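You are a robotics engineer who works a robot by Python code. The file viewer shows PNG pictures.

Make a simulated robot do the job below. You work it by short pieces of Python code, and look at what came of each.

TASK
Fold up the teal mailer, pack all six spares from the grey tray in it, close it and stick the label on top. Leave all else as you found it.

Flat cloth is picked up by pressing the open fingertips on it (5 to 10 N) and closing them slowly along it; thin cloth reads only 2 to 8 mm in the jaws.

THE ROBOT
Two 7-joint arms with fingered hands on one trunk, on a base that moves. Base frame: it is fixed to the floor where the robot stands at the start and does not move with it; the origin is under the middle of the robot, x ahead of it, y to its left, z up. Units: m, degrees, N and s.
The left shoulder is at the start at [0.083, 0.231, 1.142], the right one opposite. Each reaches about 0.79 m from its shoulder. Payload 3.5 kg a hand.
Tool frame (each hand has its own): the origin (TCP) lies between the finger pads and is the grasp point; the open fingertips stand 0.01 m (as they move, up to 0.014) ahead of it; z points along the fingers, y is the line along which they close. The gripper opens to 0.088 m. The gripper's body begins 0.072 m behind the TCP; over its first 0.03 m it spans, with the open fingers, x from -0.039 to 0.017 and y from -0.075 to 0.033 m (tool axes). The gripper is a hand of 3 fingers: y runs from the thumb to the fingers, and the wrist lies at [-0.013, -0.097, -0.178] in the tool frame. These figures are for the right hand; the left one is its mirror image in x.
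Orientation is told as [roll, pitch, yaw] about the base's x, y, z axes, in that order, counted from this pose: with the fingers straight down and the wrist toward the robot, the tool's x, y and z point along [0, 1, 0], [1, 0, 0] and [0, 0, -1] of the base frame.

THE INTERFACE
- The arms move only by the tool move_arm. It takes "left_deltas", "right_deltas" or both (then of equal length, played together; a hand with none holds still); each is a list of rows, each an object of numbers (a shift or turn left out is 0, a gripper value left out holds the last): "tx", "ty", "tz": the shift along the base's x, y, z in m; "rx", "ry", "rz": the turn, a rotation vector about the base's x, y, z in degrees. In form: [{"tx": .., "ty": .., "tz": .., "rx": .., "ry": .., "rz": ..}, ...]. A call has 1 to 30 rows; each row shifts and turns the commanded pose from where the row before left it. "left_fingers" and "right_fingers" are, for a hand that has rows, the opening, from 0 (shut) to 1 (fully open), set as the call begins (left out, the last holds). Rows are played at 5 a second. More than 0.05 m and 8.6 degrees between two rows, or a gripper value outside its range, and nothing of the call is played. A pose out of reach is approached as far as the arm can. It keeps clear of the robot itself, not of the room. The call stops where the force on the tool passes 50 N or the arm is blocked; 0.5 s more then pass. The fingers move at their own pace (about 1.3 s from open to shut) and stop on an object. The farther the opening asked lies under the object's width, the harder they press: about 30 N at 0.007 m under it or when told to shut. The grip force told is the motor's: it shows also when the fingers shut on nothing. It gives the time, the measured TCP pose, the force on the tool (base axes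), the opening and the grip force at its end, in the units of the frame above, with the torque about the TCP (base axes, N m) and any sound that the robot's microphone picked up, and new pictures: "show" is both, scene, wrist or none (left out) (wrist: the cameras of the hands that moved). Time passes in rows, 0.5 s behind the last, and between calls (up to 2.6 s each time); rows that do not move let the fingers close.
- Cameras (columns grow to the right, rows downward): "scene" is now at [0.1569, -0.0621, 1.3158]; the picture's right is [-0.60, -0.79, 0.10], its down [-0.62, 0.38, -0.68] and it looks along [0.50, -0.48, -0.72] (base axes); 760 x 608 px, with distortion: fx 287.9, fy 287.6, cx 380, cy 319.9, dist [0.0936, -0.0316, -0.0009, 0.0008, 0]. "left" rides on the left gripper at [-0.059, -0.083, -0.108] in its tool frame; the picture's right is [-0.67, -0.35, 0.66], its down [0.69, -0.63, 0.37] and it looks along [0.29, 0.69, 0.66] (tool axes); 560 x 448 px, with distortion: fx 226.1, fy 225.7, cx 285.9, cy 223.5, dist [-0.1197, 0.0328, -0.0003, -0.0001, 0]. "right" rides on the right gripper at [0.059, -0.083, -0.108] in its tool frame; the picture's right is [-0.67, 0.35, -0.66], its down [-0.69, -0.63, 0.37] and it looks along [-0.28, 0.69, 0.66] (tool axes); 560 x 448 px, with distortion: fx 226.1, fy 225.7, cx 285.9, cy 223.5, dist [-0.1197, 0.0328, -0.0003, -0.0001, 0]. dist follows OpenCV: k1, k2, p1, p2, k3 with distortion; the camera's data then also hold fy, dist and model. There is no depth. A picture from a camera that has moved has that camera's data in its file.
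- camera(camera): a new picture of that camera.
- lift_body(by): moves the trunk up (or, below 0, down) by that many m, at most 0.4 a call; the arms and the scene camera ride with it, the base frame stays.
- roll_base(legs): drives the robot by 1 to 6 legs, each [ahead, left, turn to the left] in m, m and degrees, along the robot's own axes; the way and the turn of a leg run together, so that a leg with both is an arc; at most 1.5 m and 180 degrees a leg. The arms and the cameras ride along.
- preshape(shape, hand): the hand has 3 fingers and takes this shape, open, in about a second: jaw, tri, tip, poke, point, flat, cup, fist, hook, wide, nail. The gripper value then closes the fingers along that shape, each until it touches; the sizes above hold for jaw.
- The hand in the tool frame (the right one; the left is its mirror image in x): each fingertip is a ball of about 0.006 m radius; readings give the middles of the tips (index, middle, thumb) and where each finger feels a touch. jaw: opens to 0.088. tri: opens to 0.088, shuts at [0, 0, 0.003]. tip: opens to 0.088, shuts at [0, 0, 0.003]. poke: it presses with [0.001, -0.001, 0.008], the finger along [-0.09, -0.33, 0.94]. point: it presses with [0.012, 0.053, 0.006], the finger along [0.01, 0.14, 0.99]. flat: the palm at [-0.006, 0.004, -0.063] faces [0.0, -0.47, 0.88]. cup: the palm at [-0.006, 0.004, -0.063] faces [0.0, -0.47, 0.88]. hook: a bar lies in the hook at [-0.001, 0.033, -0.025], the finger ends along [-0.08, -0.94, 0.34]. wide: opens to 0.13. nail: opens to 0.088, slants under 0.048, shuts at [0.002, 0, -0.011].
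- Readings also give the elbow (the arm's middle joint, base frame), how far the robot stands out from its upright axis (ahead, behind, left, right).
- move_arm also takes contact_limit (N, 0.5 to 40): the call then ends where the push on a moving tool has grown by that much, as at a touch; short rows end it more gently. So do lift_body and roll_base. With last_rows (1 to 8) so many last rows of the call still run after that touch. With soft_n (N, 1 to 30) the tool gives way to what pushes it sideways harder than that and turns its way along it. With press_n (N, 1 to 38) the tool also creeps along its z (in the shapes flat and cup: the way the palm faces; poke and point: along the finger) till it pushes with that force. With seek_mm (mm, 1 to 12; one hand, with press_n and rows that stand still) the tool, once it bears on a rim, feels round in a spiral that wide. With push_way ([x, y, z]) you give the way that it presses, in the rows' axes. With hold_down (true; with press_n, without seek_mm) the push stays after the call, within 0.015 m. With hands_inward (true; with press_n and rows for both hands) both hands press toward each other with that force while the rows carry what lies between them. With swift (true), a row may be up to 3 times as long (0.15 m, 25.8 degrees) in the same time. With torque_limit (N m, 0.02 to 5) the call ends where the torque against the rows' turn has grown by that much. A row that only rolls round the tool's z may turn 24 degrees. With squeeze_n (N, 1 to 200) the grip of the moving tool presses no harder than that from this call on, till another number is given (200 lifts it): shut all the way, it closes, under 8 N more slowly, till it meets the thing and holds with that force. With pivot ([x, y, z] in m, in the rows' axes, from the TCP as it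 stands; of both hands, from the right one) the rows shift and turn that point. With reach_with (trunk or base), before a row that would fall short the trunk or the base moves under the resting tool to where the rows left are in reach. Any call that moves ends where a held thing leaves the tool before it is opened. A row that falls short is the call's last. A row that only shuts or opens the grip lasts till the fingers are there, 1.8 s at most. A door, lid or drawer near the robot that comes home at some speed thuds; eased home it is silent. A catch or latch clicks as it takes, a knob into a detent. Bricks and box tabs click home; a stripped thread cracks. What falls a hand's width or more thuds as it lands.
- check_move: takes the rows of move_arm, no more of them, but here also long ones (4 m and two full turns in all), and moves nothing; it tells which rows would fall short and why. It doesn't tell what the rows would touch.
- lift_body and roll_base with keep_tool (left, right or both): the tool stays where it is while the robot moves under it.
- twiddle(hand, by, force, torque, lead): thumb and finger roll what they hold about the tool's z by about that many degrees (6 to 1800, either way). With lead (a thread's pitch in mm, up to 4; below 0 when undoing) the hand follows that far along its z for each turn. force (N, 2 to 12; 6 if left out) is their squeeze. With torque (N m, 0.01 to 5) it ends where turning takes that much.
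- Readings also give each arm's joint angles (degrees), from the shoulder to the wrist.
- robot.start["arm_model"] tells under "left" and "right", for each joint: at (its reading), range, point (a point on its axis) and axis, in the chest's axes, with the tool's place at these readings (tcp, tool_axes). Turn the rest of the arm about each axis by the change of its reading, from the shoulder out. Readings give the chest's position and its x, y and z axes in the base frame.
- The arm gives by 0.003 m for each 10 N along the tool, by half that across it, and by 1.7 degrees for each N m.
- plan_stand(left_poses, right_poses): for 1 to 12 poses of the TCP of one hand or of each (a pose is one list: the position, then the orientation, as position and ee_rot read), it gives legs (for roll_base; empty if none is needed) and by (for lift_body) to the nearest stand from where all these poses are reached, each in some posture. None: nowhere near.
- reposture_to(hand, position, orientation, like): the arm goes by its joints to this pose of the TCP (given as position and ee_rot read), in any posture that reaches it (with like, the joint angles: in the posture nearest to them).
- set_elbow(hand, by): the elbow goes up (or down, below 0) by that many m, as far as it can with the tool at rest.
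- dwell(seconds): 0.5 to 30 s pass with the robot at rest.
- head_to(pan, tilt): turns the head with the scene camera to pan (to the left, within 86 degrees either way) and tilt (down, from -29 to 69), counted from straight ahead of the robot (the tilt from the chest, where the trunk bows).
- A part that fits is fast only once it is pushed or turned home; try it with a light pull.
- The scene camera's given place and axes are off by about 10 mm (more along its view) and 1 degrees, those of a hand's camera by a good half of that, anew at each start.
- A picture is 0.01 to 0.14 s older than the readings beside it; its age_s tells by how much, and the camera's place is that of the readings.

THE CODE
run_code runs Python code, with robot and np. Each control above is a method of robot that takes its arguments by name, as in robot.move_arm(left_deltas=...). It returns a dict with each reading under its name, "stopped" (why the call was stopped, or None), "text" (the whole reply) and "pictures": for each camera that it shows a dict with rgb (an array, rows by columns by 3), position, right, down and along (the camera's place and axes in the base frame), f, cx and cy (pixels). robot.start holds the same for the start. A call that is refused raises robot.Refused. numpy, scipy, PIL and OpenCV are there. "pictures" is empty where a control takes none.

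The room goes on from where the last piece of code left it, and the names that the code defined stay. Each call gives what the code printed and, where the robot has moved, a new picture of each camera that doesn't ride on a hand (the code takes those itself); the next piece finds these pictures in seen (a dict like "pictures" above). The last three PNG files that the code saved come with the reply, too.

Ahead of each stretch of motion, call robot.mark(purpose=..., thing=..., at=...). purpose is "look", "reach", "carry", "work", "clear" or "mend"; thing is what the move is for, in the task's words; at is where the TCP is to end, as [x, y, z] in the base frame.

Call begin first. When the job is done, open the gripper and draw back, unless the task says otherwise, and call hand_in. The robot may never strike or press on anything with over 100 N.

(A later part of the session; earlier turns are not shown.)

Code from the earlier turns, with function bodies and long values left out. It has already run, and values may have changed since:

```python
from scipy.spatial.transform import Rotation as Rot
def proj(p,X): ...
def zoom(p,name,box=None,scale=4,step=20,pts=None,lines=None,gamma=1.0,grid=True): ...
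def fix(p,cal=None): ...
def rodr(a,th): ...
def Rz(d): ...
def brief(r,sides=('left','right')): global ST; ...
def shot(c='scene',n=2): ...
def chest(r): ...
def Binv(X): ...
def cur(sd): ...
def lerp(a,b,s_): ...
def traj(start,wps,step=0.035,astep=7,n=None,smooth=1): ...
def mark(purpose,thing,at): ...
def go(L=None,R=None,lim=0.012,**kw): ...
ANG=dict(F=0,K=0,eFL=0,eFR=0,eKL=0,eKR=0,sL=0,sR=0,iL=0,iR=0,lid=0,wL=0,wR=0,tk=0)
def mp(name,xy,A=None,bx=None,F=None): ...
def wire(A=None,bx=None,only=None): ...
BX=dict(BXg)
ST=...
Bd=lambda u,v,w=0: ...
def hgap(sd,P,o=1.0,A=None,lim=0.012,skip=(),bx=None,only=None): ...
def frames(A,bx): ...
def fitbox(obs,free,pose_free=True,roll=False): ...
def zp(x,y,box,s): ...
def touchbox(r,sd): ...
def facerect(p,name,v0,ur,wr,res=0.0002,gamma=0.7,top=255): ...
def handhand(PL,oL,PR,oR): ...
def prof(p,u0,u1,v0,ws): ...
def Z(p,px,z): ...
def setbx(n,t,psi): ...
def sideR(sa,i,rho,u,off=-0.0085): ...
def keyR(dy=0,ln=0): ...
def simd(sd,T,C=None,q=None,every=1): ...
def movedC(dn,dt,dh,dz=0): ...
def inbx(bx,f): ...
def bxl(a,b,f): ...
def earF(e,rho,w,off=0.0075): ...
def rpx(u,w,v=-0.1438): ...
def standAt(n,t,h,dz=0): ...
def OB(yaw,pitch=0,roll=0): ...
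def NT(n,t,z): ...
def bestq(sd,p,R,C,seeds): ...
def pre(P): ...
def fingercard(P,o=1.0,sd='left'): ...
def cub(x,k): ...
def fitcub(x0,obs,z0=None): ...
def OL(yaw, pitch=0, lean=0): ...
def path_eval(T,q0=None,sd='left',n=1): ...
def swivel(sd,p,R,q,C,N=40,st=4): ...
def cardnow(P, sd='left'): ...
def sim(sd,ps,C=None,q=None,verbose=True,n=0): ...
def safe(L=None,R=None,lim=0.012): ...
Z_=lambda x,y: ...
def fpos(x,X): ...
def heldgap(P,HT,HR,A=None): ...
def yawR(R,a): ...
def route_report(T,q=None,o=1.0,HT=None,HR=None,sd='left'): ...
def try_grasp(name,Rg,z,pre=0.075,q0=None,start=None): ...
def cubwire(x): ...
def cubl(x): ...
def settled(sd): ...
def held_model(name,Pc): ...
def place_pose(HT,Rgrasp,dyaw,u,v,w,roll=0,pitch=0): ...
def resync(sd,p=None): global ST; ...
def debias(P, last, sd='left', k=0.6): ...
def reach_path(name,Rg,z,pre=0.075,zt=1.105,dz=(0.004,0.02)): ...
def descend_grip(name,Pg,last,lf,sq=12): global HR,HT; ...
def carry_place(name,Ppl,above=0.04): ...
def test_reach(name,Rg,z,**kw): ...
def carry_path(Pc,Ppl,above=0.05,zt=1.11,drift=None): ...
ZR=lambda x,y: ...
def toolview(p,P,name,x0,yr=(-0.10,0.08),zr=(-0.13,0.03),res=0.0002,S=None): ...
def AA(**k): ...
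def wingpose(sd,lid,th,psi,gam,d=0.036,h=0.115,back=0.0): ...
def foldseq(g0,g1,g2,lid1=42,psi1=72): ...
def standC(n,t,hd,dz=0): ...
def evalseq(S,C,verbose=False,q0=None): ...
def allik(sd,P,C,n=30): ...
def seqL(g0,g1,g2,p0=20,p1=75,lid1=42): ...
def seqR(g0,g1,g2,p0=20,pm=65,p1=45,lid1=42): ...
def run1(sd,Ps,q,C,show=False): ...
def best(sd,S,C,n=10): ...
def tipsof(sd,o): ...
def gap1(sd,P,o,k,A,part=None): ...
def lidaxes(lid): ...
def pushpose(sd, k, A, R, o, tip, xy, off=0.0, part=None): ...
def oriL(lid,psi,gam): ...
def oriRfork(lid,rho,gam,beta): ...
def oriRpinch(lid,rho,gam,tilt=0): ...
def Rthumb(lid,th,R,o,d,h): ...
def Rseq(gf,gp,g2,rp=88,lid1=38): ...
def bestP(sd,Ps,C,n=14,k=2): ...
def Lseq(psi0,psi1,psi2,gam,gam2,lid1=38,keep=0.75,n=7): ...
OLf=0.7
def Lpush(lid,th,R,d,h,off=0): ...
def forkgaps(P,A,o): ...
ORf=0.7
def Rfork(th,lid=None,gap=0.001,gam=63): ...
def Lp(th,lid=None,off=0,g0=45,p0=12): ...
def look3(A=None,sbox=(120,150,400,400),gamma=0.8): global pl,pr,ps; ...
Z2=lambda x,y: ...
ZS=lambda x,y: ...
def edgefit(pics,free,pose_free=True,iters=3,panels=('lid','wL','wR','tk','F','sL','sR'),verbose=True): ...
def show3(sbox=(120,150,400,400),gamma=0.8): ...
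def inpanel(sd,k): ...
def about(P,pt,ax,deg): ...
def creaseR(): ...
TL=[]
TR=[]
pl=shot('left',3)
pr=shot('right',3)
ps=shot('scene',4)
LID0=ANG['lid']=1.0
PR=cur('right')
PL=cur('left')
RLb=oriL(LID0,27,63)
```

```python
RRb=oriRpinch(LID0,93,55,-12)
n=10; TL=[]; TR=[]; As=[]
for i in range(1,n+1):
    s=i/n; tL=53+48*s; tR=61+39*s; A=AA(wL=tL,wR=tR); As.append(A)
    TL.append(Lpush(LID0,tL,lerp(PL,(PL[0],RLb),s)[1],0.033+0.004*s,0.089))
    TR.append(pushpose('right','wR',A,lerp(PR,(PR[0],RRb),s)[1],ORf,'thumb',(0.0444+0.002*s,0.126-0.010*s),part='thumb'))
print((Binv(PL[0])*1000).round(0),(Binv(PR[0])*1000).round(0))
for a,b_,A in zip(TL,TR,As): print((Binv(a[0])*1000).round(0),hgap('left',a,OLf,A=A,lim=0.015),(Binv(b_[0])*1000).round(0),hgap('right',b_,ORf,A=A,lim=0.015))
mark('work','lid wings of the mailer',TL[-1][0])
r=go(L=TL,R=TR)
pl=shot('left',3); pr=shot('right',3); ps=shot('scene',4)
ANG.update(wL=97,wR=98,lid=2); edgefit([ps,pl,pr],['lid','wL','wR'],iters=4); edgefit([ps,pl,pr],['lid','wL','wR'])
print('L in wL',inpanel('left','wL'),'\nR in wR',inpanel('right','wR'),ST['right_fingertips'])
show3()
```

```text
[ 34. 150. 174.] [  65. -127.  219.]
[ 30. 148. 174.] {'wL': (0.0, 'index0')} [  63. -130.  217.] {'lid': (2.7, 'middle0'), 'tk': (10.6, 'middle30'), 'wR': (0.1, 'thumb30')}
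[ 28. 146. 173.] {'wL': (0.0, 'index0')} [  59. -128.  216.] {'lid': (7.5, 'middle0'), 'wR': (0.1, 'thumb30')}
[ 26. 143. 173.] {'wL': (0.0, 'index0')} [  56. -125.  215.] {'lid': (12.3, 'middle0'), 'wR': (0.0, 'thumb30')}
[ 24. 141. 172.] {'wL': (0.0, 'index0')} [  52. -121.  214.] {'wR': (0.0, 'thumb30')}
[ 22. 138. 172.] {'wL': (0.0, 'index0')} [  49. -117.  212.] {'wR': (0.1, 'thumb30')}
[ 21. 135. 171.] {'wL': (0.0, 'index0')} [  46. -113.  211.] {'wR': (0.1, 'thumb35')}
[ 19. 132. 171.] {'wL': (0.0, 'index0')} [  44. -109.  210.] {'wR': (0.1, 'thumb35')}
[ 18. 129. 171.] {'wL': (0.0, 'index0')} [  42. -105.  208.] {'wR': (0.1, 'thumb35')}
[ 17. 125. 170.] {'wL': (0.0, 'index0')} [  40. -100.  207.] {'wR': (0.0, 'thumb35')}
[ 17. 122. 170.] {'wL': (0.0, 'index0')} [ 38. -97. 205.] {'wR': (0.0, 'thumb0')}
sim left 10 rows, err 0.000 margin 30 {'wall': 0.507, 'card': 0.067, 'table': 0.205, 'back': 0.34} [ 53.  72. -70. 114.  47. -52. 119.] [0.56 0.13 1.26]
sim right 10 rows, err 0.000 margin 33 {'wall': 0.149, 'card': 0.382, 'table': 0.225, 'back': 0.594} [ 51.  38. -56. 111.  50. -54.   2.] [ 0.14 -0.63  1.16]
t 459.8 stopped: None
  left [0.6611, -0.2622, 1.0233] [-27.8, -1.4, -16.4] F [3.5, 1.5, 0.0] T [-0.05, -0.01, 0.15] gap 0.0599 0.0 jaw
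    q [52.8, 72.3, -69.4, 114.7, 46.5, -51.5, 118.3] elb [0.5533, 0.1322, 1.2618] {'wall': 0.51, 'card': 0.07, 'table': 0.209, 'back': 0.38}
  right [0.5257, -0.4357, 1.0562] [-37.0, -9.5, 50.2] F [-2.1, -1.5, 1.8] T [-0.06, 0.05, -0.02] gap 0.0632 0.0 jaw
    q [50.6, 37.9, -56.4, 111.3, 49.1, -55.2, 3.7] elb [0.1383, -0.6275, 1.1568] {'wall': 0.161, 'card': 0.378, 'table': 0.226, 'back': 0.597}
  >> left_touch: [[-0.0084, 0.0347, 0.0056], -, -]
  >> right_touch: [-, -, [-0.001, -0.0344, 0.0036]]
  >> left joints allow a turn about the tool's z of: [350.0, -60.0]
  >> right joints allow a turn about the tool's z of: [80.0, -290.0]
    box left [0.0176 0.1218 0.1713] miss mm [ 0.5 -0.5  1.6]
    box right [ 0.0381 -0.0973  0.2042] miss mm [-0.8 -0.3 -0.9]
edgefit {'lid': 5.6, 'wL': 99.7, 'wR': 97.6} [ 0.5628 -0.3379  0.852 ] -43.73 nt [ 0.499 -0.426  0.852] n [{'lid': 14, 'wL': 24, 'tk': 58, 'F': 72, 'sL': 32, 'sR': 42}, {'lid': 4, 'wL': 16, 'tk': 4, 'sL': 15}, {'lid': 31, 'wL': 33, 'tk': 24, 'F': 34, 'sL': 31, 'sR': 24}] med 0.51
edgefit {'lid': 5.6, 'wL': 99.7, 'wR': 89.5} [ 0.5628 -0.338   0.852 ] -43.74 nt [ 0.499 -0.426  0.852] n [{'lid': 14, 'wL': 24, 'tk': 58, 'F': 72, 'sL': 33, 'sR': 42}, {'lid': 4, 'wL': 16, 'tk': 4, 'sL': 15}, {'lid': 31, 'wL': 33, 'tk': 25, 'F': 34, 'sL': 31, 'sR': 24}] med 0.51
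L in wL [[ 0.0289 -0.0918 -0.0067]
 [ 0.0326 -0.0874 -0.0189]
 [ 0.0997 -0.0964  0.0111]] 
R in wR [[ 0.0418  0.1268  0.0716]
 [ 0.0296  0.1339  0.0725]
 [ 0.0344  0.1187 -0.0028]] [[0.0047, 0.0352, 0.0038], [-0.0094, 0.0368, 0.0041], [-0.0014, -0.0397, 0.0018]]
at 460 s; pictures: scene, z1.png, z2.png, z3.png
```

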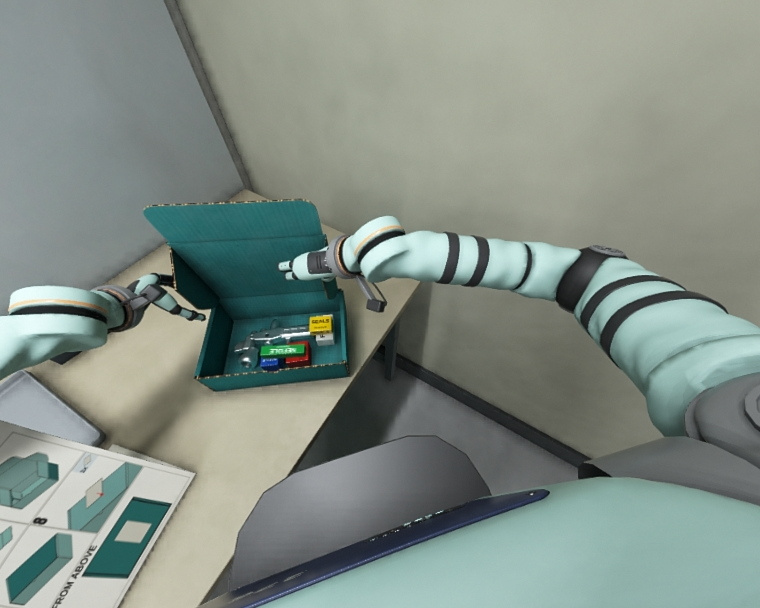

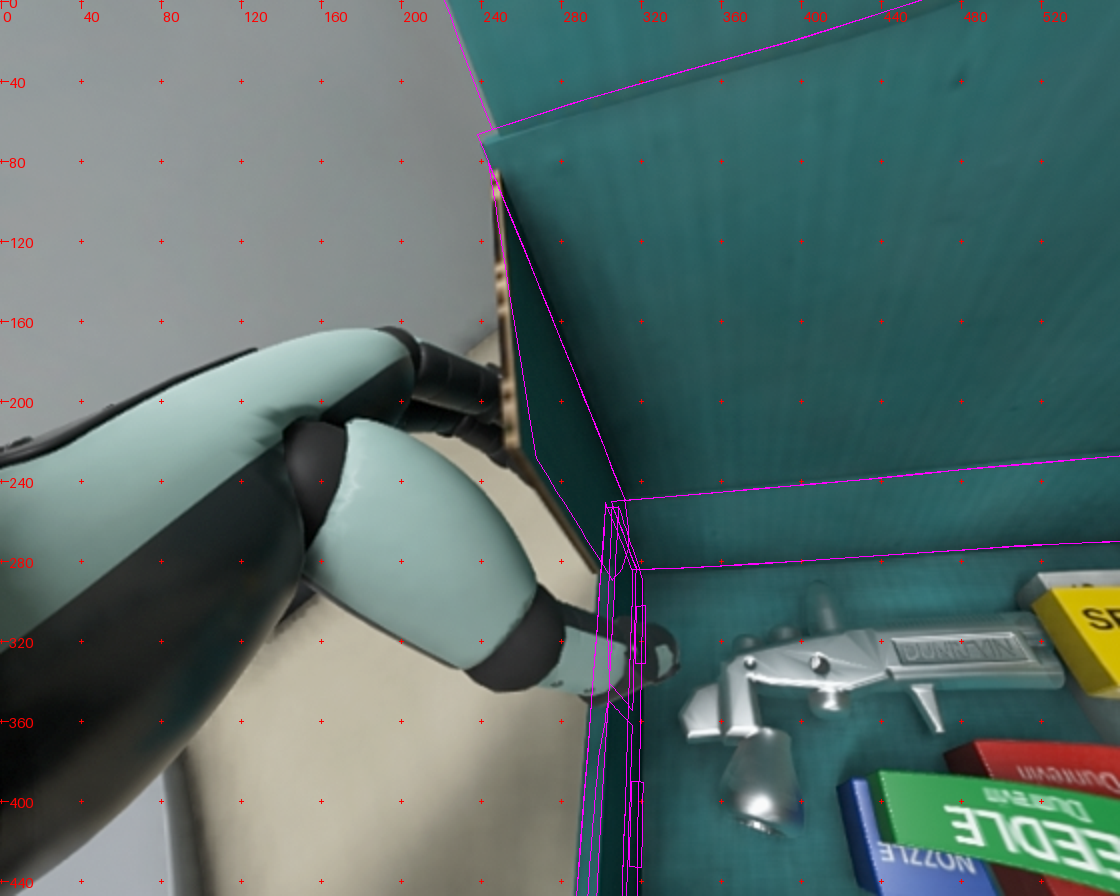

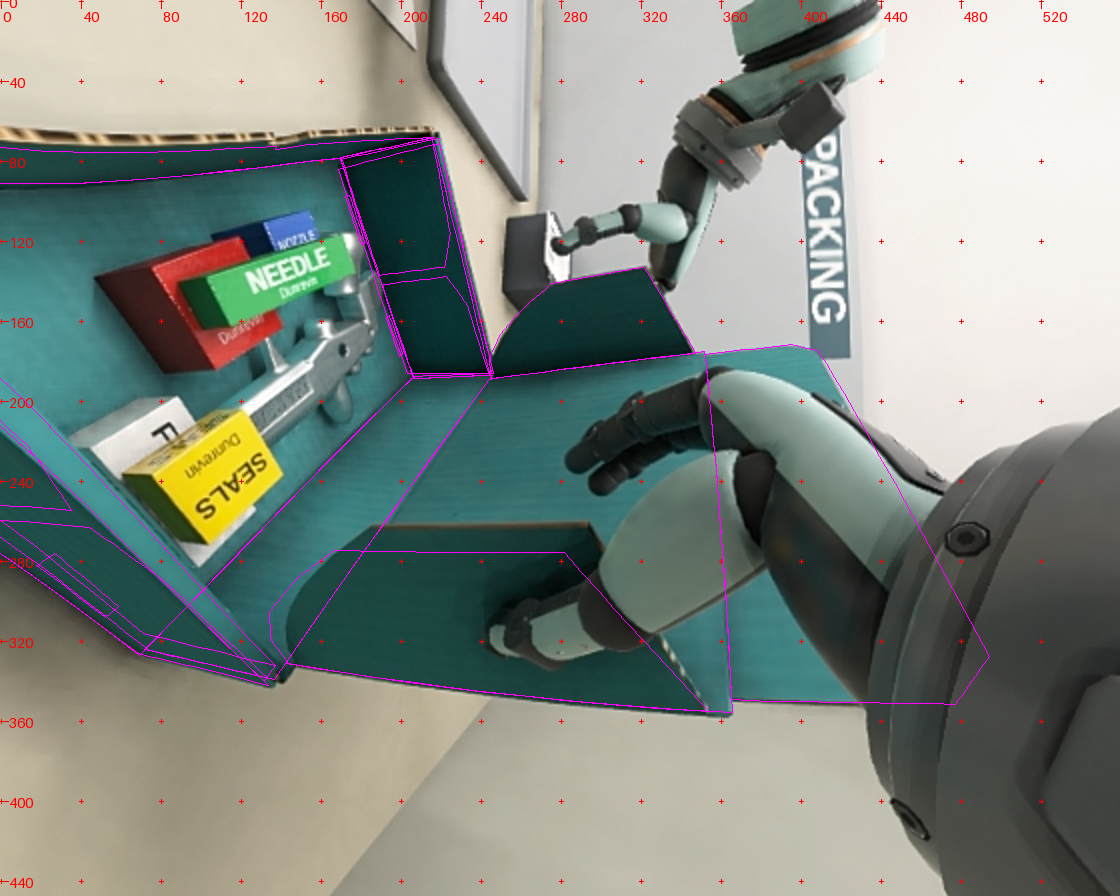

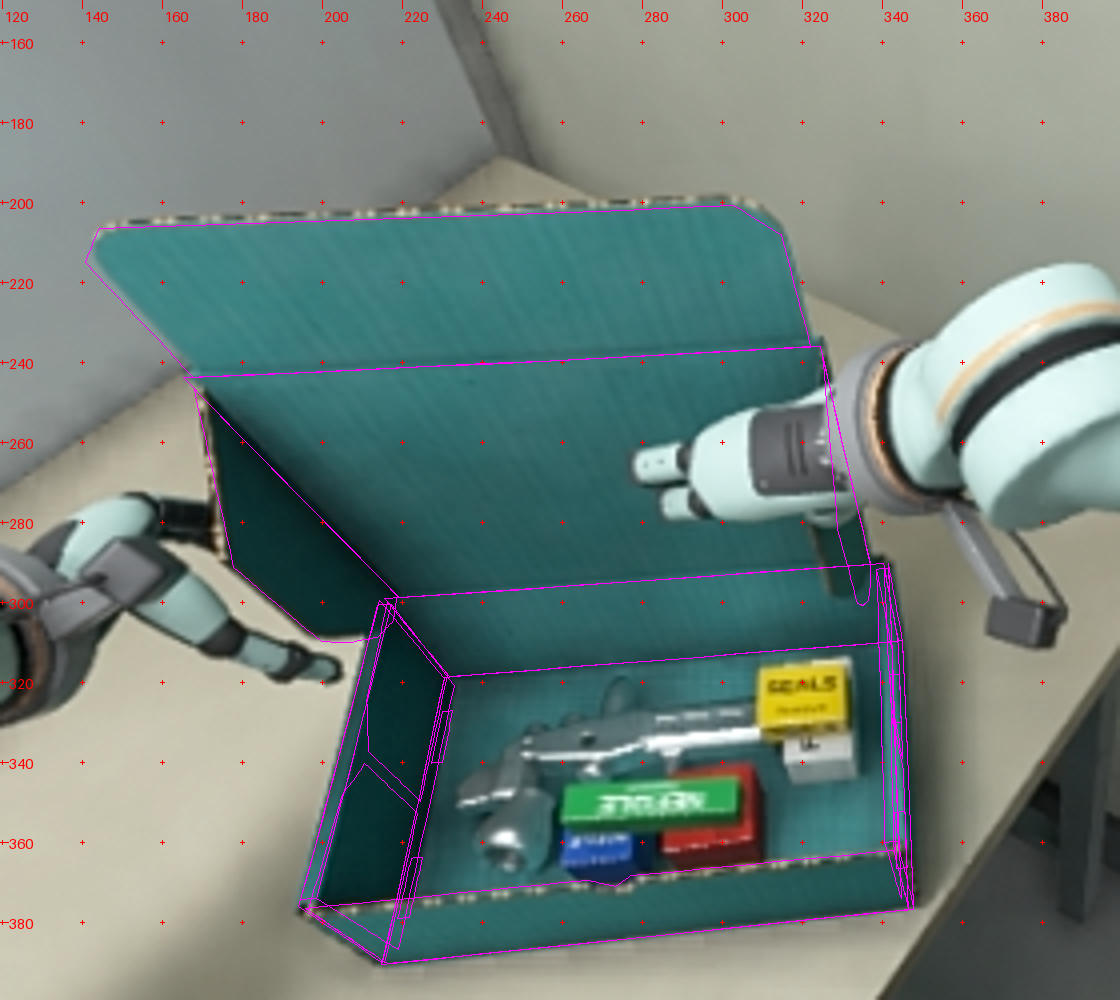

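```python
obs=[(pr,'wR',(0.074,0.146,-0.0012),Z2(590,522)),(pr,'wR',(0.074,0.08,-0.0012),Z2(372,524)),(pr,'wL',(0.074,-0.146),Z2(645,268)),(pr,'wL',(0.074,-0.08),Z2(553,283)),(pr,'lid',(0.181,-0.132,-0.002),Z2(731,715)),(pr,'lid',(0.181,0.132),Z2(706,352)),
 (pl,'wL',(0.074,-0.146,-0.0012),Z2(513,446)),(pl,'wL',(0.074,-0.08,-0.0012),Z2(597,573)),(pl,'lid',(0.181,0.132),Z2(482,140)),(ps,'wL',(0.074,-0.146),ZS(232,566)),(ps,'wL',(0.074,-0.08),ZS(318,638)),(ps,'wR',(0.074,0.08),ZS(832,597)),(ps,'lid',(0.181,-0.132),ZS(822,342))]
fitbox(obs,['lid','wL','wR'],pose_free=False); ANG['tk']=-1
print('L in wL',inpanel('left','wL')[0],'R in wR',inpanel('right','wR')[2])
LID0=ANG['lid']
def Rpinch(lid,gam,d,h,th=98,tilt=-6):
    R=oriRpinch(lid,th-3,gam,tilt); X=mp('wR',(d,h,-0.0012),A=AA(lid=lid,wR=th))[0]
    return (X-R@np.array([0,-0.001,0.0028]),R)
C=chest(ST)
for d,h in ((0.036,0.118),(0.042,0.112),(0.048,0.108)):
  for lid1,g in ((38,62),(42,62),(42,55)):
    P=Rpinch(lid1,g,d,h); out=[]
    for tk in (0,40,60,70,80): out.append(round(gap1('right',P,0.03,'tk',AA(lid=lid1,tk=tk))*1000))
    Ps=traj(cur('right'),[Rpinch(LID0,55,d,h)],n=3)+[Rpinch(LID0+(lid1-LID0)*s,55+(g-55)*s,d,h) for s in np.linspace(0,1,8)]
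    print(d,h,lid1,g,out,run1('right',Ps,np.array(ST['right_joint angles'],float),C)[:4],hgap('right',P,0.03,A=AA(lid=lid1,wR=98),lim=0.03,skip=('wR','tk')))
```

```text
{'lid': 4.4, 'wL': 97.2, 'wR': 101.3} {'c': array([ 0.5628, -0.338 ,  0.852 ]), 'psi': np.float64(-43.7379), 'roll': np.float64(0.0)} nt [ 0.499 -0.426  0.852] res [2.1 1.2 1.1 1.2 3.1 2.3 0.4 1.3 5.4 2.3 1.4 1.5 0.8]
L in wL [ 0.0311 -0.0911 -0.0056] R in wR [ 0.0356  0.118  -0.0103]
0.036 0.118 38 62 [39, 26, 5, -4, -13] (0.0, 23, 0.137, 9) {'lid': (21.6, 'middle0')}
0.036 0.118 42 62 [39, 26, 5, -4, -13] (0.0, 23, 0.124, 10) {'lid': (21.6, 'middle0')}
0.036 0.118 42 55 [44, 36, 15, 4, -7] (0.0, 23, 0.111, 13) {'lid': (22.3, 'middle0')}
0.042 0.112 38 62 [47, 34, 13, 3, -6] (0.0, 23, 0.13, 9) {'lid': (27.5, 'middle0')}
0.042 0.112 42 62 [47, 34, 13, 3, -6] (0.0, 23, 0.117, 10) {'lid': (27.5, 'middle0')}
0.042 0.112 42 55 [52, 44, 23, 12, 0] (0.0, 24, 0.104, 13) {'lid': (28.2, 'middle0')}
0.048 0.108 38 62 [54, 40, 20, 9, -1] (0.0, 24, 0.125, 9) {}
0.048 0.108 42 62 [54, 40, 20, 9, -1] (0.0, 24, 0.112, 11) {}
0.048 0.108 42 55 [59, 50, 29, 18, 6] (0.0, 24, 0.099, 13) {}
at 460 s; pictures: none, as the robot has not moved
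```

```python
PR=cur('right'); Pp=Rpinch(LID0,53,0.046,0.109,th=99)
print((Binv(PR[0])*1000).round(0),(Binv(Pp[0])*1000).round(0),np.degrees(Rot.from_matrix(Pp[1]@PR[1].T).magnitude()))
TR=[lerp(PR,Pp,s) for s in (0.33,0.62,0.85,1.0,1.0,1.0)]
mark('reach','right lid wing',Pp[0])
r=go(R=TR,rf=0.0,squeeze_n=20)
pl=shot('left',3); pr=shot('right',3); ps=shot('scene',4)
edgefit([ps,pl,pr],['lid','tk'],iters=3)
print('L in wL',inpanel('left','wL'),'\nR in wR',inpanel('right','wR'),ST['right_fingertips'],ST['left_force'])
show3()
```

```text
[ 41. -96. 204.] [  36. -125.  190.] 9.296757295558304
sim right 6 rows, err 0.000 margin 28 {'wall': 0.163, 'card': 0.382, 'table': 0.211, 'back': 0.602} [ 45.  38. -56. 116.  39. -65.  11.] [ 0.12 -0.62  1.14]
t 462.5 stopped: None
  right [0.5018, -0.4527, 1.0403] [-41.8, -5.0, 44.4] F [1.2, -0.7, -0.3] T [0.0, 0.0, 0.02] gap 0.0253 5.2 jaw
    q [45.3, 37.7, -56.0, 116.5, 39.0, -65.8, 11.3] elb [0.1158, -0.6197, 1.136] {'wall': 0.17, 'card': 0.382, 'table': 0.212, 'back': 0.618}
  >> left_mean force: [2.07, 1.4, 0.52]
  >> left_touch: [[-0.0091, 0.0355, 0.0055], -, -]
  >> right_mean force: [-0.63, -0.68, 0.04]
  >> right_touch: [-, -, [0.0011, -0.0326, -0.0192]]
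  >> right joints allow a turn about the tool's z of: [90.0, -290.0]
    box right [ 0.0353 -0.1251  0.1883] miss mm [-0.4  0.4 -1.3]
edgefit {'lid': 0.7, 'tk': 4.3} [ 0.5631 -0.3385  0.852 ] -43.51 nt [ 0.499 -0.427  0.852] n [{'lid': 18, 'wL': 27, 'tk': 58, 'F': 73, 'sL': 35, 'sR': 40}, {'lid': 2, 'wL': 17, 'tk': 4, 'sL': 16}, {'lid': 26, 'wL': 34, 'tk': 31, 'F': 43, 'sL': 41, 'sR': 34}] med 0.5
L in wL [[ 0.0366 -0.0892 -0.0064]
 [ 0.0408 -0.0838 -0.0182]
 [ 0.1072 -0.0877  0.0143]] 
R in wR [[ 0.0588  0.1016  0.0022]
 [ 0.047   0.1101 -0.0008]
 [ 0.0488  0.102  -0.0416]] [[0.0048, 0.0061, 0.0034], [-0.0095, 0.0021, 0.004], [-0.0002, -0.0385, 0.0021]] [2.2, 0.6, 0.8]
at 463 s; pictures: scene, z1.png, z2.png, z3.png
```

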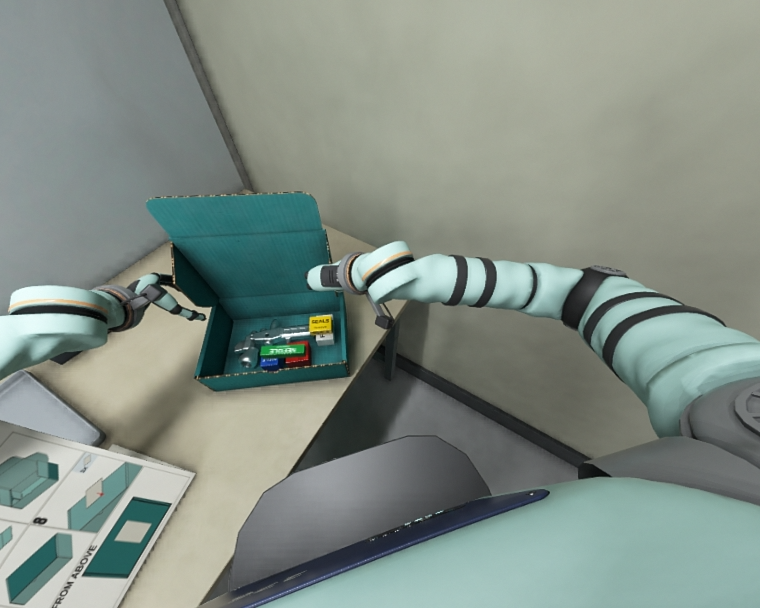

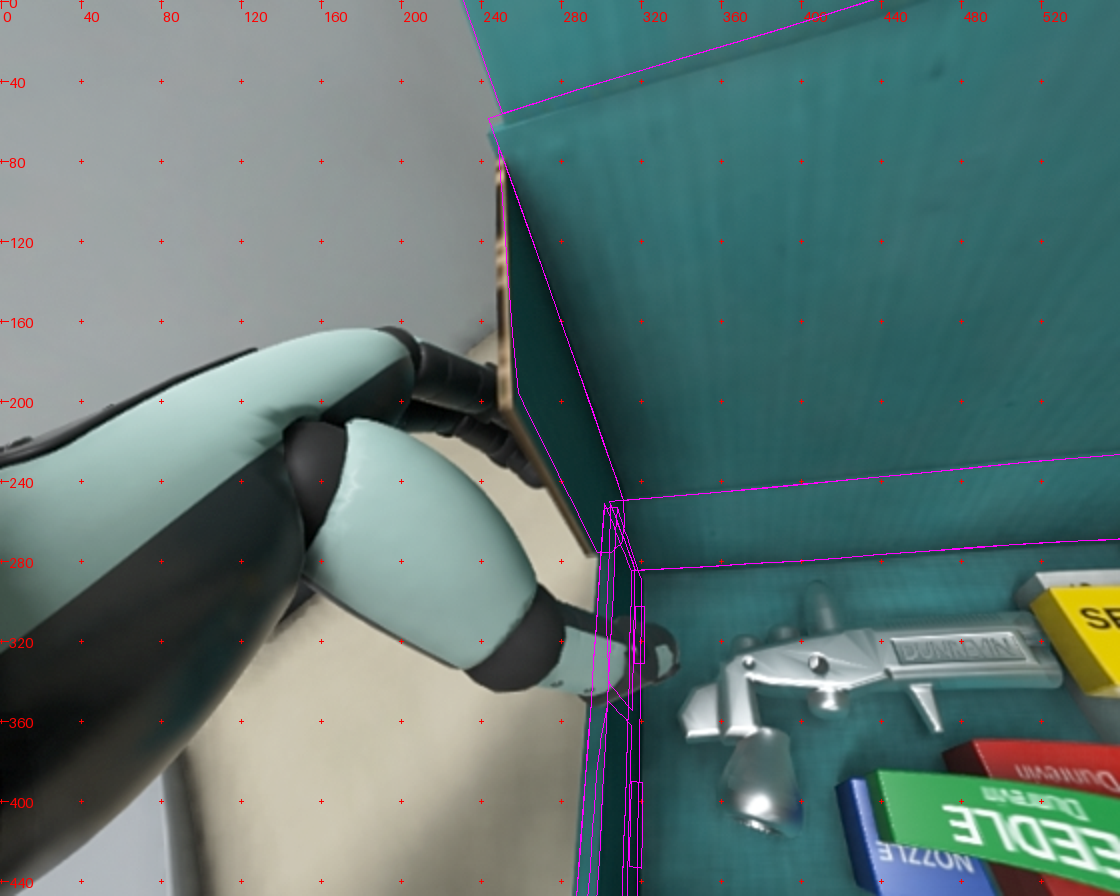

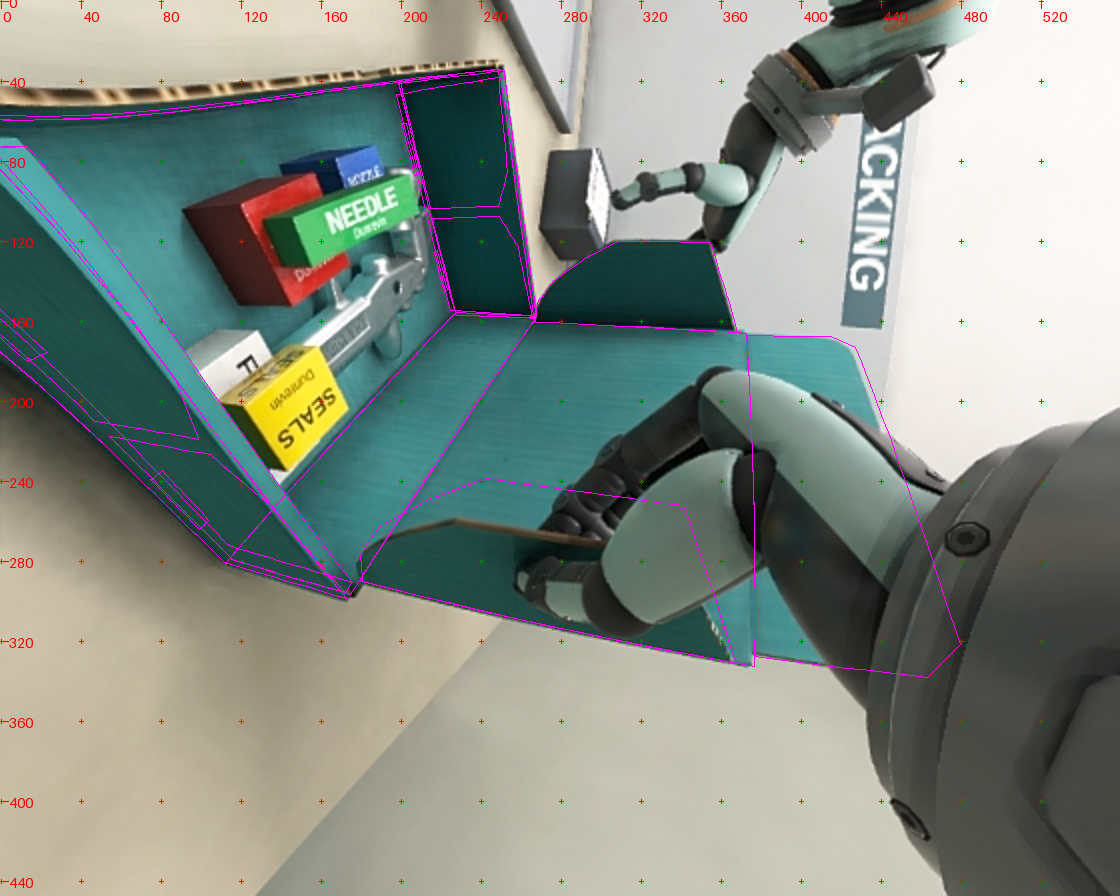

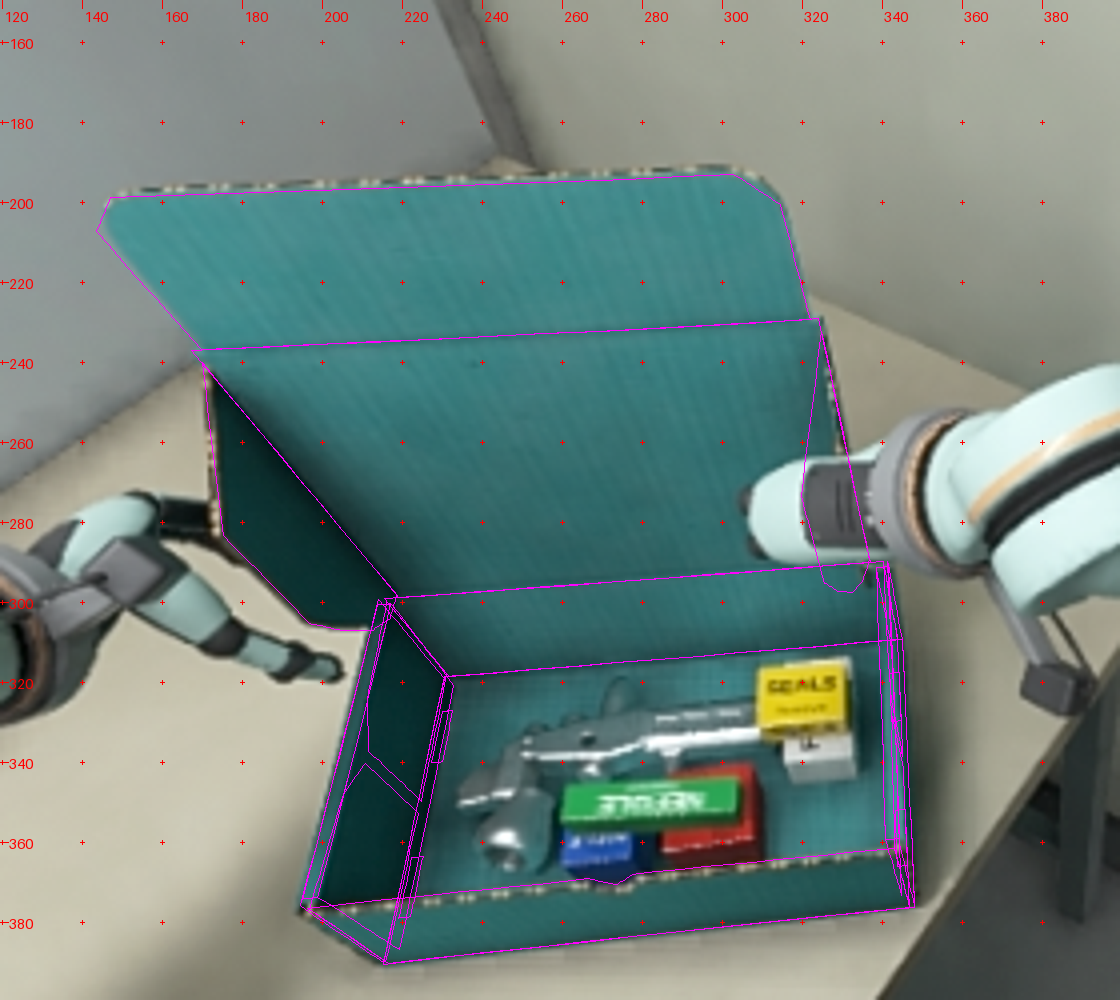

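```python
r=robot.dwell(seconds=0.5); brief(r); print(r['right_fingertips'])
pl=shot('left',3); pr=shot('right',3); ps=shot('scene',4)
zoom(pr,'/tmp/z2.png',box=(140,160,420,360),scale=4,step=20,gamma=0.7,lines=[proj(fix(pr),w) for w in wire()])
print('R in wR',inpanel('right','wR'))
```

```text
t 463.6 stopped: None
  left [0.6607, -0.2623, 1.0231] [-27.9, -1.3, -16.4] F [2.0, 1.6, -0.1] T [-0.01, -0.05, 0.07] gap 0.0599 0.1 jaw
    q [52.7, 72.2, -69.4, 114.6, 46.6, -51.4, 118.1] elb [0.5545, 0.1304, 1.2596] {'wall': 0.51, 'card': 0.07, 'table': 0.21, 'back': 0.379}
  right [0.5012, -0.4524, 1.0432] [-41.8, -5.0, 44.4] F [-1.8, 0.5, 1.8] T [-0.03, 0.06, 0.02] gap 0.0 20.4 jaw
    q [45.4, 37.8, -56.0, 116.6, 39.1, -65.9, 11.3] elb [0.1208, -0.6258, 1.1362] {'wall': 0.168, 'card': 0.383, 'table': 0.214, 'back': 0.617}
  >> left_mean force: [2.01, 1.09, 0.56]
  >> left_touch: [[-0.0079, 0.0351, 0.0059], -, -]
  >> right_mean force: [-1.3, -0.46, 1.28]
  >> right_touch: [[0.0041, -0.0111, -0.0014], [-0.0094, -0.0092, 0.0021], [0.0011, -0.0136, 0.0018]]
[[0.0039, -0.0081, -0.0007], [-0.0093, -0.0059, 0.0008], [-0.0006, -0.0173, 0.0023]]
R in wR [[ 0.059   0.107  -0.0128]
 [ 0.0484  0.1146 -0.0095]
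 [ 0.0522  0.1069 -0.021 ]]
at 464 s; pictures: scene, z2.png
```

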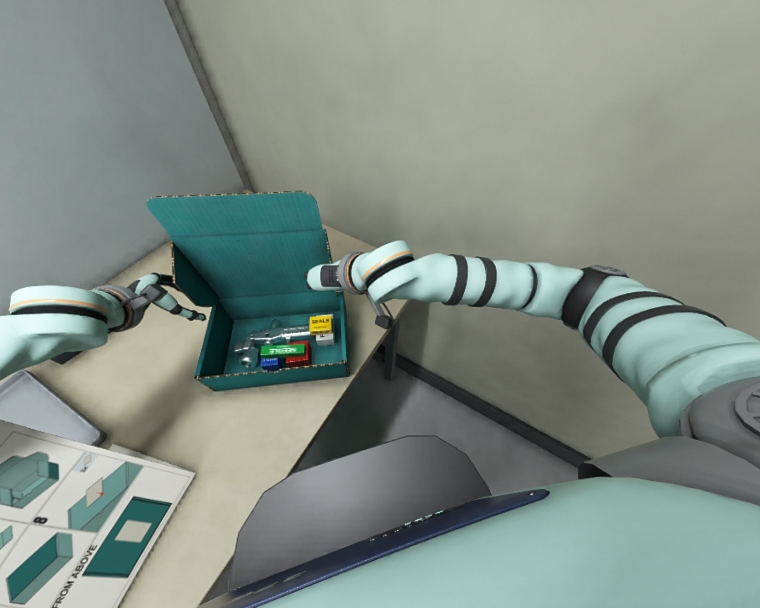

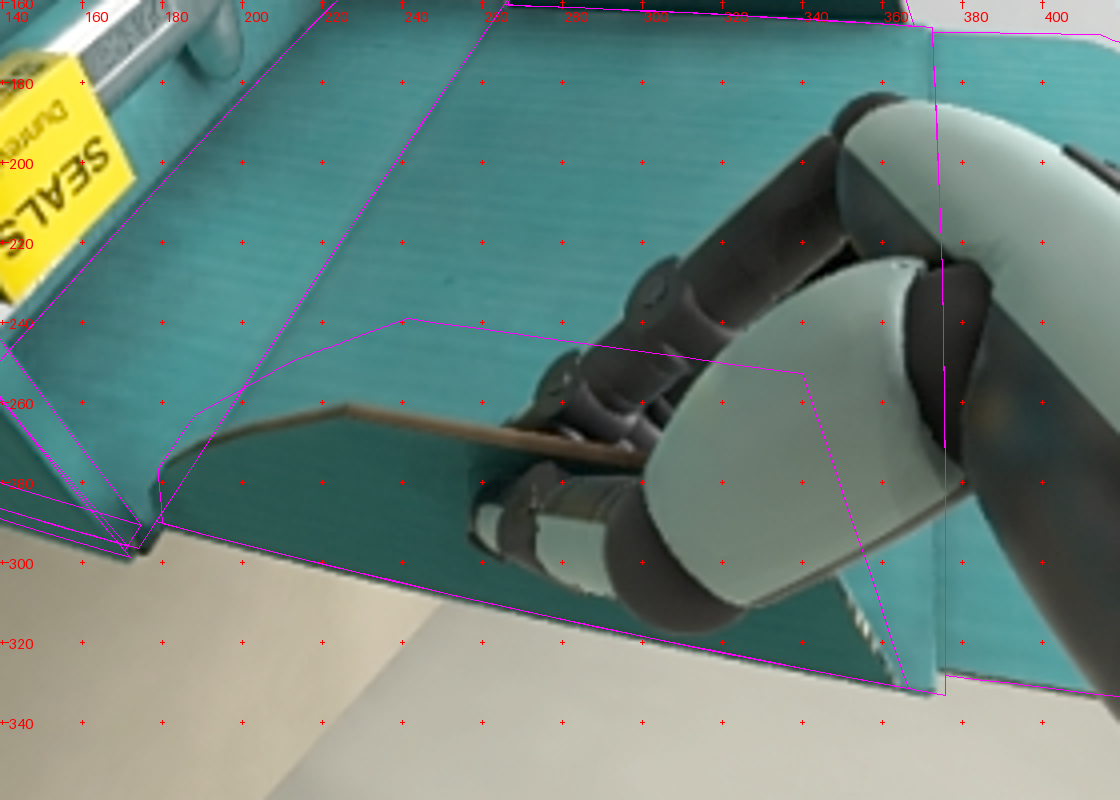

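```python
Z4=lambda x,y:zp(x,y,(140,160),4)
ANG['wR']=86
obs=[(pr,'wR',(0.074,0.08,-0.0012),Z4(347,409)),(pr,'wR',(0.04,0.025,-0.0012),Z4(160,470)),(pr,'lid',(0.181,-0.132,-0.002),Z4(933,695))]
edgefit([ps,pl,pr],['lid','tk'],iters=3); fitbox(obs[:2],['wR'],pose_free=False)
PR=cur('right'); PL=cur('left'); PIN=np.array([-0.001,-0.0118,0.001])
Fw=frames(ANG,BX)['wR']; pw=(PR[0]+PR[1]@PIN-Fw[:3,3])@Fw[:3,:3]; print('pinch in wing',pw.round(4),'L',inpanel('left','wL')[0])
LID0=ANG['lid']; wR0=ANG['wR']; wL0=ANG['wL']; iL0=inpanel('left','wL')[0]
def Rhold(lid,th,dgam=0):
    X=mp('wR',pw,A=AA(lid=lid,wR=th))[0]; R=rodr(Bd(0,1,0),np.radians(-(lid-LID0-dgam)))@PR[1]
    return (X-R@PIN,R)
def Lhold(lid,th,R):
    X=mp('wL',iL0,A=AA(lid=lid,wL=th))[0]; return (X-R@np.array(ST['left_fingertips'][0]),R)
lids=np.r_[LID0+np.array([1.5,4,7.5]),np.linspace(LID0+11.5,42,9)]; TL=[];TR=[];As=[]
for i,l in enumerate(lids):
    s=min(1,(i+1)/3); tR=wR0+(99-wR0)*s; tL=wL0+3*s; A=AA(lid=l,wL=tL,wR=tR); As.append(A); k=(l-LID0)/(42-LID0)
    TR.append(Rhold(l,tR,2*k)); TL.append(Lhold(l,tL,rodr(Bd(1,0,0),np.radians(-3*k))@PL[1]))
for a,b_,A in zip(TL,TR,As): print(round(A['lid']),(Binv(a[0])*1000).round(0),hgap('left',a,OLf,A=A,lim=0.02),(Binv(b_[0])*1000).round(0),hgap('right',b_,0.03,A=A,lim=0.02,skip=('wR',)),handhand(a,OLf,b_,0))
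print([round(gap1('right',TR[-1],0.03,'tk',AA(lid=42,tk=tk))*1000) for tk in (0,40,60,70,80,90)])
safe(TL,TR)
```

```text
edgefit {'lid': 0.5, 'tk': 4.2} [ 0.5634 -0.3387  0.852 ] -43.53 nt [ 0.5   -0.427  0.852] n [{'lid': 18, 'wL': 29, 'tk': 58, 'F': 73, 'sL': 36, 'sR': 40}, {'lid': 3, 'wL': 17, 'tk': 4, 'sL': 16}, {'lid': 29, 'wL': 34, 'tk': 30, 'F': 43, 'sL': 41, 'sR': 34}] med 0.5
{'wR': 85.0} {'c': array([ 0.5634, -0.3387,  0.852 ]), 'psi': np.float64(-43.5339), 'roll': np.float64(0.0)} nt [ 0.5   -0.427  0.852] res [2.7 2. ]
pinch in wing [ 0.0566  0.1084 -0.0002] L [ 0.0375 -0.0891 -0.0063]
2 [ 16. 122. 170.] {'wL': (-1.7, 'index0')} [  30. -121.  190.] {} (np.float64(154.6), 'cam', 'knuck')
4 [ 12. 121. 168.] {'wL': (-1.8, 'index0')} [  26. -116.  187.] {} (np.float64(150.2), 'cam', 'knuck')
8 [  7. 120. 165.] {'wL': (-1.8, 'index0')} [  20. -112.  183.] {} (np.float64(146.3), 'cam', 'knuck')
12 [  1. 120. 162.] {'wL': (-1.8, 'index0')} [  13. -112.  177.] {} (np.float64(147.6), 'cam', 'knuck')
16 [ -4. 120. 158.] {'wL': (-1.8, 'index0')} [   7. -112.  172.] {} (np.float64(149.3), 'cam', 'knuck')
20 [ -9. 120. 154.] {'wL': (-1.8, 'index0')} [   1. -112.  166.] {} (np.float64(151.3), 'cam', 'knuck')
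23 [-13. 120. 149.] {'wL': (-1.8, 'index0')} [  -4. -112.  160.] {} (np.float64(153.6), 'cam', 'knuck')
27 [-18. 120. 145.] {'wL': (-1.8, 'index0')} [  -9. -112.  154.] {} (np.float64(156.2), 'cam', 'middle60')
31 [-21. 120. 140.] {'wL': (-1.8, 'index0')} [ -13. -112.  147.] {} (np.float64(158.4), 'cam', 'middle60')
34 [-25. 120. 135.] {'lid': (19.7, 'index40'), 'wL': (-1.8, 'index0')} [ -17. -112.  140.] {} (np.float64(160.9), 'cam', 'middle60')
38 [-28. 120. 129.] {'lid': (18.0, 'index45'), 'tk': (18.5, 'cam'), 'wL': (-1.8, 'index0')} [ -21. -112.  133.] {} (np.float64(163.6), 'cam', 'middle60')
42 [-31. 120. 123.] {'lid': (16.3, 'index45'), 'tk': (7.1, 'cam'), 'wL': (-1.8, 'index0')} [ -24. -112.  125.] {} (np.float64(166.6), 'cam', 'middle60')
[68, 55, 37, 25, 14, 6]
sim left 12 rows, err 0.000 margin 26 {'wall': 0.508, 'card': 0.038, 'table': 0.158, 'back': 0.381} [ 41.  73. -68. 118.  32. -47. 125.] [0.54 0.16 1.23]
sim right 12 rows, err 0.000 margin 25 {'wall': 0.172, 'card': 0.297, 'table': 0.08, 'back': 0.616} [ 23.  28. -69. 108. -43. -54.  22.] [ 0.05 -0.54  1.04]
at 464 s; pictures: scene
```

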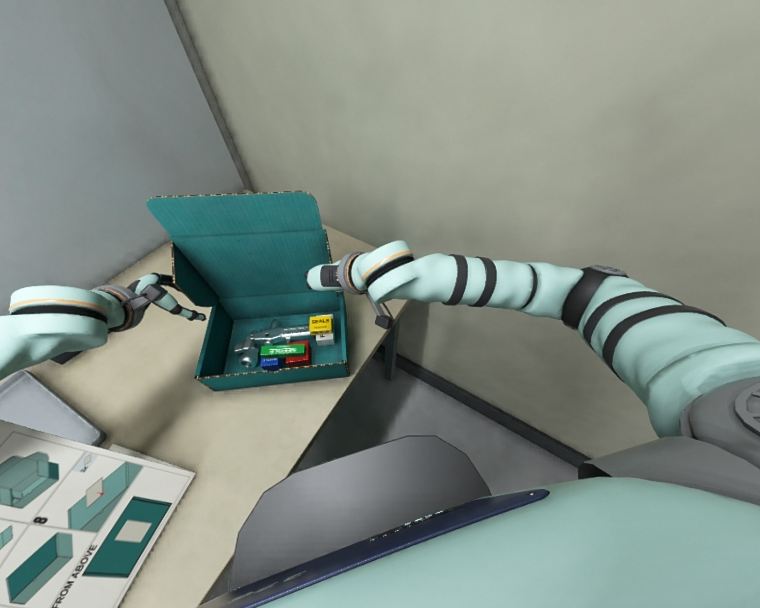

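```python
q0=np.array(ST['left_joint angles'],float); C=chest(ST)
for yaw in (0,-6,-12):
  for rol in (3,-3,-8):
    for pit in (0,5):
        R=rodr(Bd(0,1,0),np.radians(-pit))@rodr(Bd(1,0,0),np.radians(-rol))@Rz(yaw)@PL[1]
        Ps=[Lhold(l,wL0+3,lerp(PL,(PL[0],R),(l-LID0)/(42-LID0))[1]) for l in lids]
        print(yaw,rol,pit,run1('left',Ps,q0,C)[:3],hgap('left',Ps[-1],OLf,A=As[-1],lim=0.03,skip=('wL',)))
```

```text
0 3 0 (0.0, 26, 0.038) {'lid': (16.3, 'index45'), 'tk': (7.1, 'cam'), 'sL': (26.9, 'middle0'), 'tL': (25.7, 'middle0'), 'iL': (28.0, 'middle0')}
0 3 5 (0.0, 25, 0.03) {'lid': (18.7, 'index40'), 'tk': (22.1, 'cam'), 'sL': (26.4, 'middle0'), 'tL': (25.2, 'middle0'), 'iL': (27.5, 'middle0')}
0 -3 0 (0.0, 24, 0.044) {'lid': (11.7, 'index60'), 'tk': (10.0, 'cam'), 'sL': (28.1, 'middle0'), 'tL': (26.9, 'middle0'), 'iL': (29.3, 'middle0')}
0 -3 5 (0.0, 24, 0.037) {'lid': (14.7, 'index60'), 'tk': (24.9, 'cam'), 'sL': (27.7, 'middle0'), 'tL': (26.5, 'middle0'), 'iL': (28.9, 'middle0')}
0 -8 0 (0.0, 23, 0.048) {'lid': (7.2, 'index60'), 'tk': (11.7, 'body'), 'sL': (29.2, 'middle0'), 'tL': (28.0, 'middle0')}
0 -8 5 (0.0, 23, 0.04) {'lid': (10.7, 'index60'), 'tk': (20.3, 'knuck'), 'sL': (28.7, 'middle0'), 'tL': (27.6, 'middle0')}
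-6 3 0 (0.0, 27, 0.028) {'lid': (16.0, 'index40'), 'tk': (11.6, 'cam'), 'sL': (26.9, 'middle0'), 'tL': (25.7, 'middle0'), 'iL': (28.1, 'middle0')}
-6 3 5 (0.0, 27, 0.021) {'lid': (18.1, 'index40'), 'tk': (26.6, 'cam'), 'sL': (26.5, 'middle0'), 'tL': (25.3, 'middle0'), 'iL': (27.8, 'middle0')}
-6 -3 0 (0.0, 26, 0.04) {'lid': (11.8, 'index50'), 'tk': (13.6, 'cam'), 'sL': (28.1, 'middle0'), 'tL': (27.0, 'middle0'), 'iL': (29.5, 'middle0')}
-6 -3 5 (0.0, 25, 0.032) {'lid': (14.4, 'index50'), 'tk': (27.0, 'knuck'), 'sL': (27.8, 'middle0'), 'tL': (26.6, 'middle0'), 'iL': (29.2, 'middle0')}
-6 -8 0 (0.0, 25, 0.046) {'lid': (7.2, 'index60'), 'tk': (13.1, 'body'), 'sL': (29.3, 'middle0'), 'tL': (28.1, 'middle0')}
-6 -8 5 (0.0, 24, 0.038) {'lid': (10.2, 'index60'), 'tk': (21.4, 'knuck'), 'sL': (28.9, 'middle0'), 'tL': (27.8, 'middle0')}
-12 3 0 (0.0, 28, 0.018) {'lid': (15.5, 'index40'), 'tk': (14.9, 'cam'), 'sL': (26.8, 'middle0'), 'tL': (25.7, 'middle0'), 'iL': (28.2, 'middle0')}
-12 3 5 (0.0, 28, 0.01) {'lid': (17.5, 'index40'), 'tk': (29.9, 'cam'), 'sL': (26.6, 'middle0'), 'tL': (25.4, 'middle0'), 'iL': (28.0, 'middle0')}
-12 -3 0 (0.0, 27, 0.031) {'lid': (11.5, 'index50'), 'tk': (16.2, 'cam'), 'sL': (28.2, 'middle0'), 'tL': (27.0, 'middle0'), 'iL': (29.6, 'middle0')}
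-12 -3 5 (0.0, 27, 0.023) {'lid': (13.8, 'index50'), 'tk': (28.7, 'knuck'), 'sL': (27.9, 'middle0'), 'tL': (26.8, 'middle0'), 'iL': (27.8, 'thumb0')}
-12 -8 0 (0.0, 26, 0.041) {'lid': (7.3, 'index55'), 'tk': (16.1, 'body'), 'sL': (29.3, 'middle0'), 'tL': (28.2, 'middle0')}
-12 -8 5 (0.0, 26, 0.034) {'lid': (9.8, 'index60'), 'tk': (22.8, 'knuck'), 'sL': (29.1, 'middle0'), 'tL': (26.2, 'thumb0'), 'iL': (26.6, 'thumb0')}
at 464 s; pictures: none, as the robot has not moved
```

```python
R=rodr(Bd(0,1,0),np.radians(-3.5))@rodr(Bd(1,0,0),np.radians(3))@PL[1]
TL=[Lhold(l,A['wL'],lerp(PL,(PL[0],R),(l-LID0)/(42-LID0))[1]) for l,A in zip(lids,As)]
mark('work','lid of the mailer',TR[-1][0])
r=go(L=TL,R=TR,contact_limit=10)
pl=shot('left',3); pr=shot('right',3); ps=shot('scene',4)
ANG.update(lid=41,wL=99,wR=98,tk=3); edgefit([ps,pl,pr],['lid','tk'],iters=4)
print('L in wL',inpanel('left','wL'),'\nR in wR',inpanel('right','wR'),ST['right_fingertips'])
show3()
```

```text
sim left 12 rows, err 0.000 margin 24 {'wall': 0.508, 'card': 0.039, 'table': 0.153, 'back': 0.381} [ 39.  71. -68. 120.  25. -54. 129.] [0.53 0.16 1.22]
sim right 12 rows, err 0.000 margin 25 {'wall': 0.172, 'card': 0.297, 'table': 0.08, 'back': 0.616} [ 23.  28. -69. 108. -43. -54.  22.] [ 0.05 -0.54  1.04]
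t 467.8 stopped: None
  left [0.6234, -0.2301, 0.9721] [-26.7, -5.5, -16.2] F [0.5, 1.6, -0.8] T [-0.01, -0.02, 0.12] gap 0.059 0.0 jaw
    q [39.8, 71.7, -68.2, 120.6, 25.7, -54.8, 129.2] elb [0.5307, 0.1542, 1.2249] {'wall': 0.547, 'card': 0.04, 'table': 0.155, 'back': 0.41}
  right [0.4691, -0.4048, 0.9776] [-81.6, -5.2, 47.9] F [-0.6, -2.6, 1.7] T [-0.02, 0.0, -0.04] gap 0.0 19.9 jaw
    q [22.7, 27.3, -69.2, 108.3, -43.0, -54.1, 22.0] elb [0.0517, -0.5418, 1.0396] {'wall': 0.259, 'card': 0.296, 'table': 0.08, 'back': 0.655}
  >> left_touch: [[-0.0085, 0.0348, 0.0055], -, -]
  >> right_touch: [[0.0045, -0.0093, -0.0009], [-0.0094, -0.012, 0.0009], [0.0007, -0.0143, 0.0015]]
  >> left joints allow a turn about the tool's z of: [320.0, -50.0]
  >> right joints allow a turn about the tool's z of: [90.0, -160.0]
    box left [-0.0313  0.12    0.1201] miss mm [-0.6  0.  -0.1]
    box right [-0.0228 -0.1129  0.1256] miss mm [-0.3 -1.6  0.3]
edgefit {'lid': 41.8, 'tk': -2.2} [ 0.5613 -0.3386  0.852 ] -43.24 nt [ 0.498 -0.427  0.852] n [{'lid': 16, 'wL': 5, 'F': 64, 'sL': 20, 'sR': 21}, {'lid': 2, 'tk': 4, 'sL': 6}, {'lid': 32, 'wL': 17, 'tk': 25, 'F': 97, 'sL': 14, 'sR': 50}] med 0.51
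L in wL [[ 0.0365 -0.0885 -0.0076]
 [ 0.0421 -0.0873 -0.0189]
 [ 0.0957 -0.1267  0.0137]] 
R in wR [[ 0.0602  0.1053  0.0055]
 [ 0.0493  0.1135  0.0063]
 [ 0.0557  0.1045 -0.0048]] [[0.0038, -0.0071, 0.0001], [-0.0098, -0.0067, 0.0007], [0.0011, -0.0179, 0.0023]]
at 468 s; pictures: scene, z1.png, z2.png, z3.png
```

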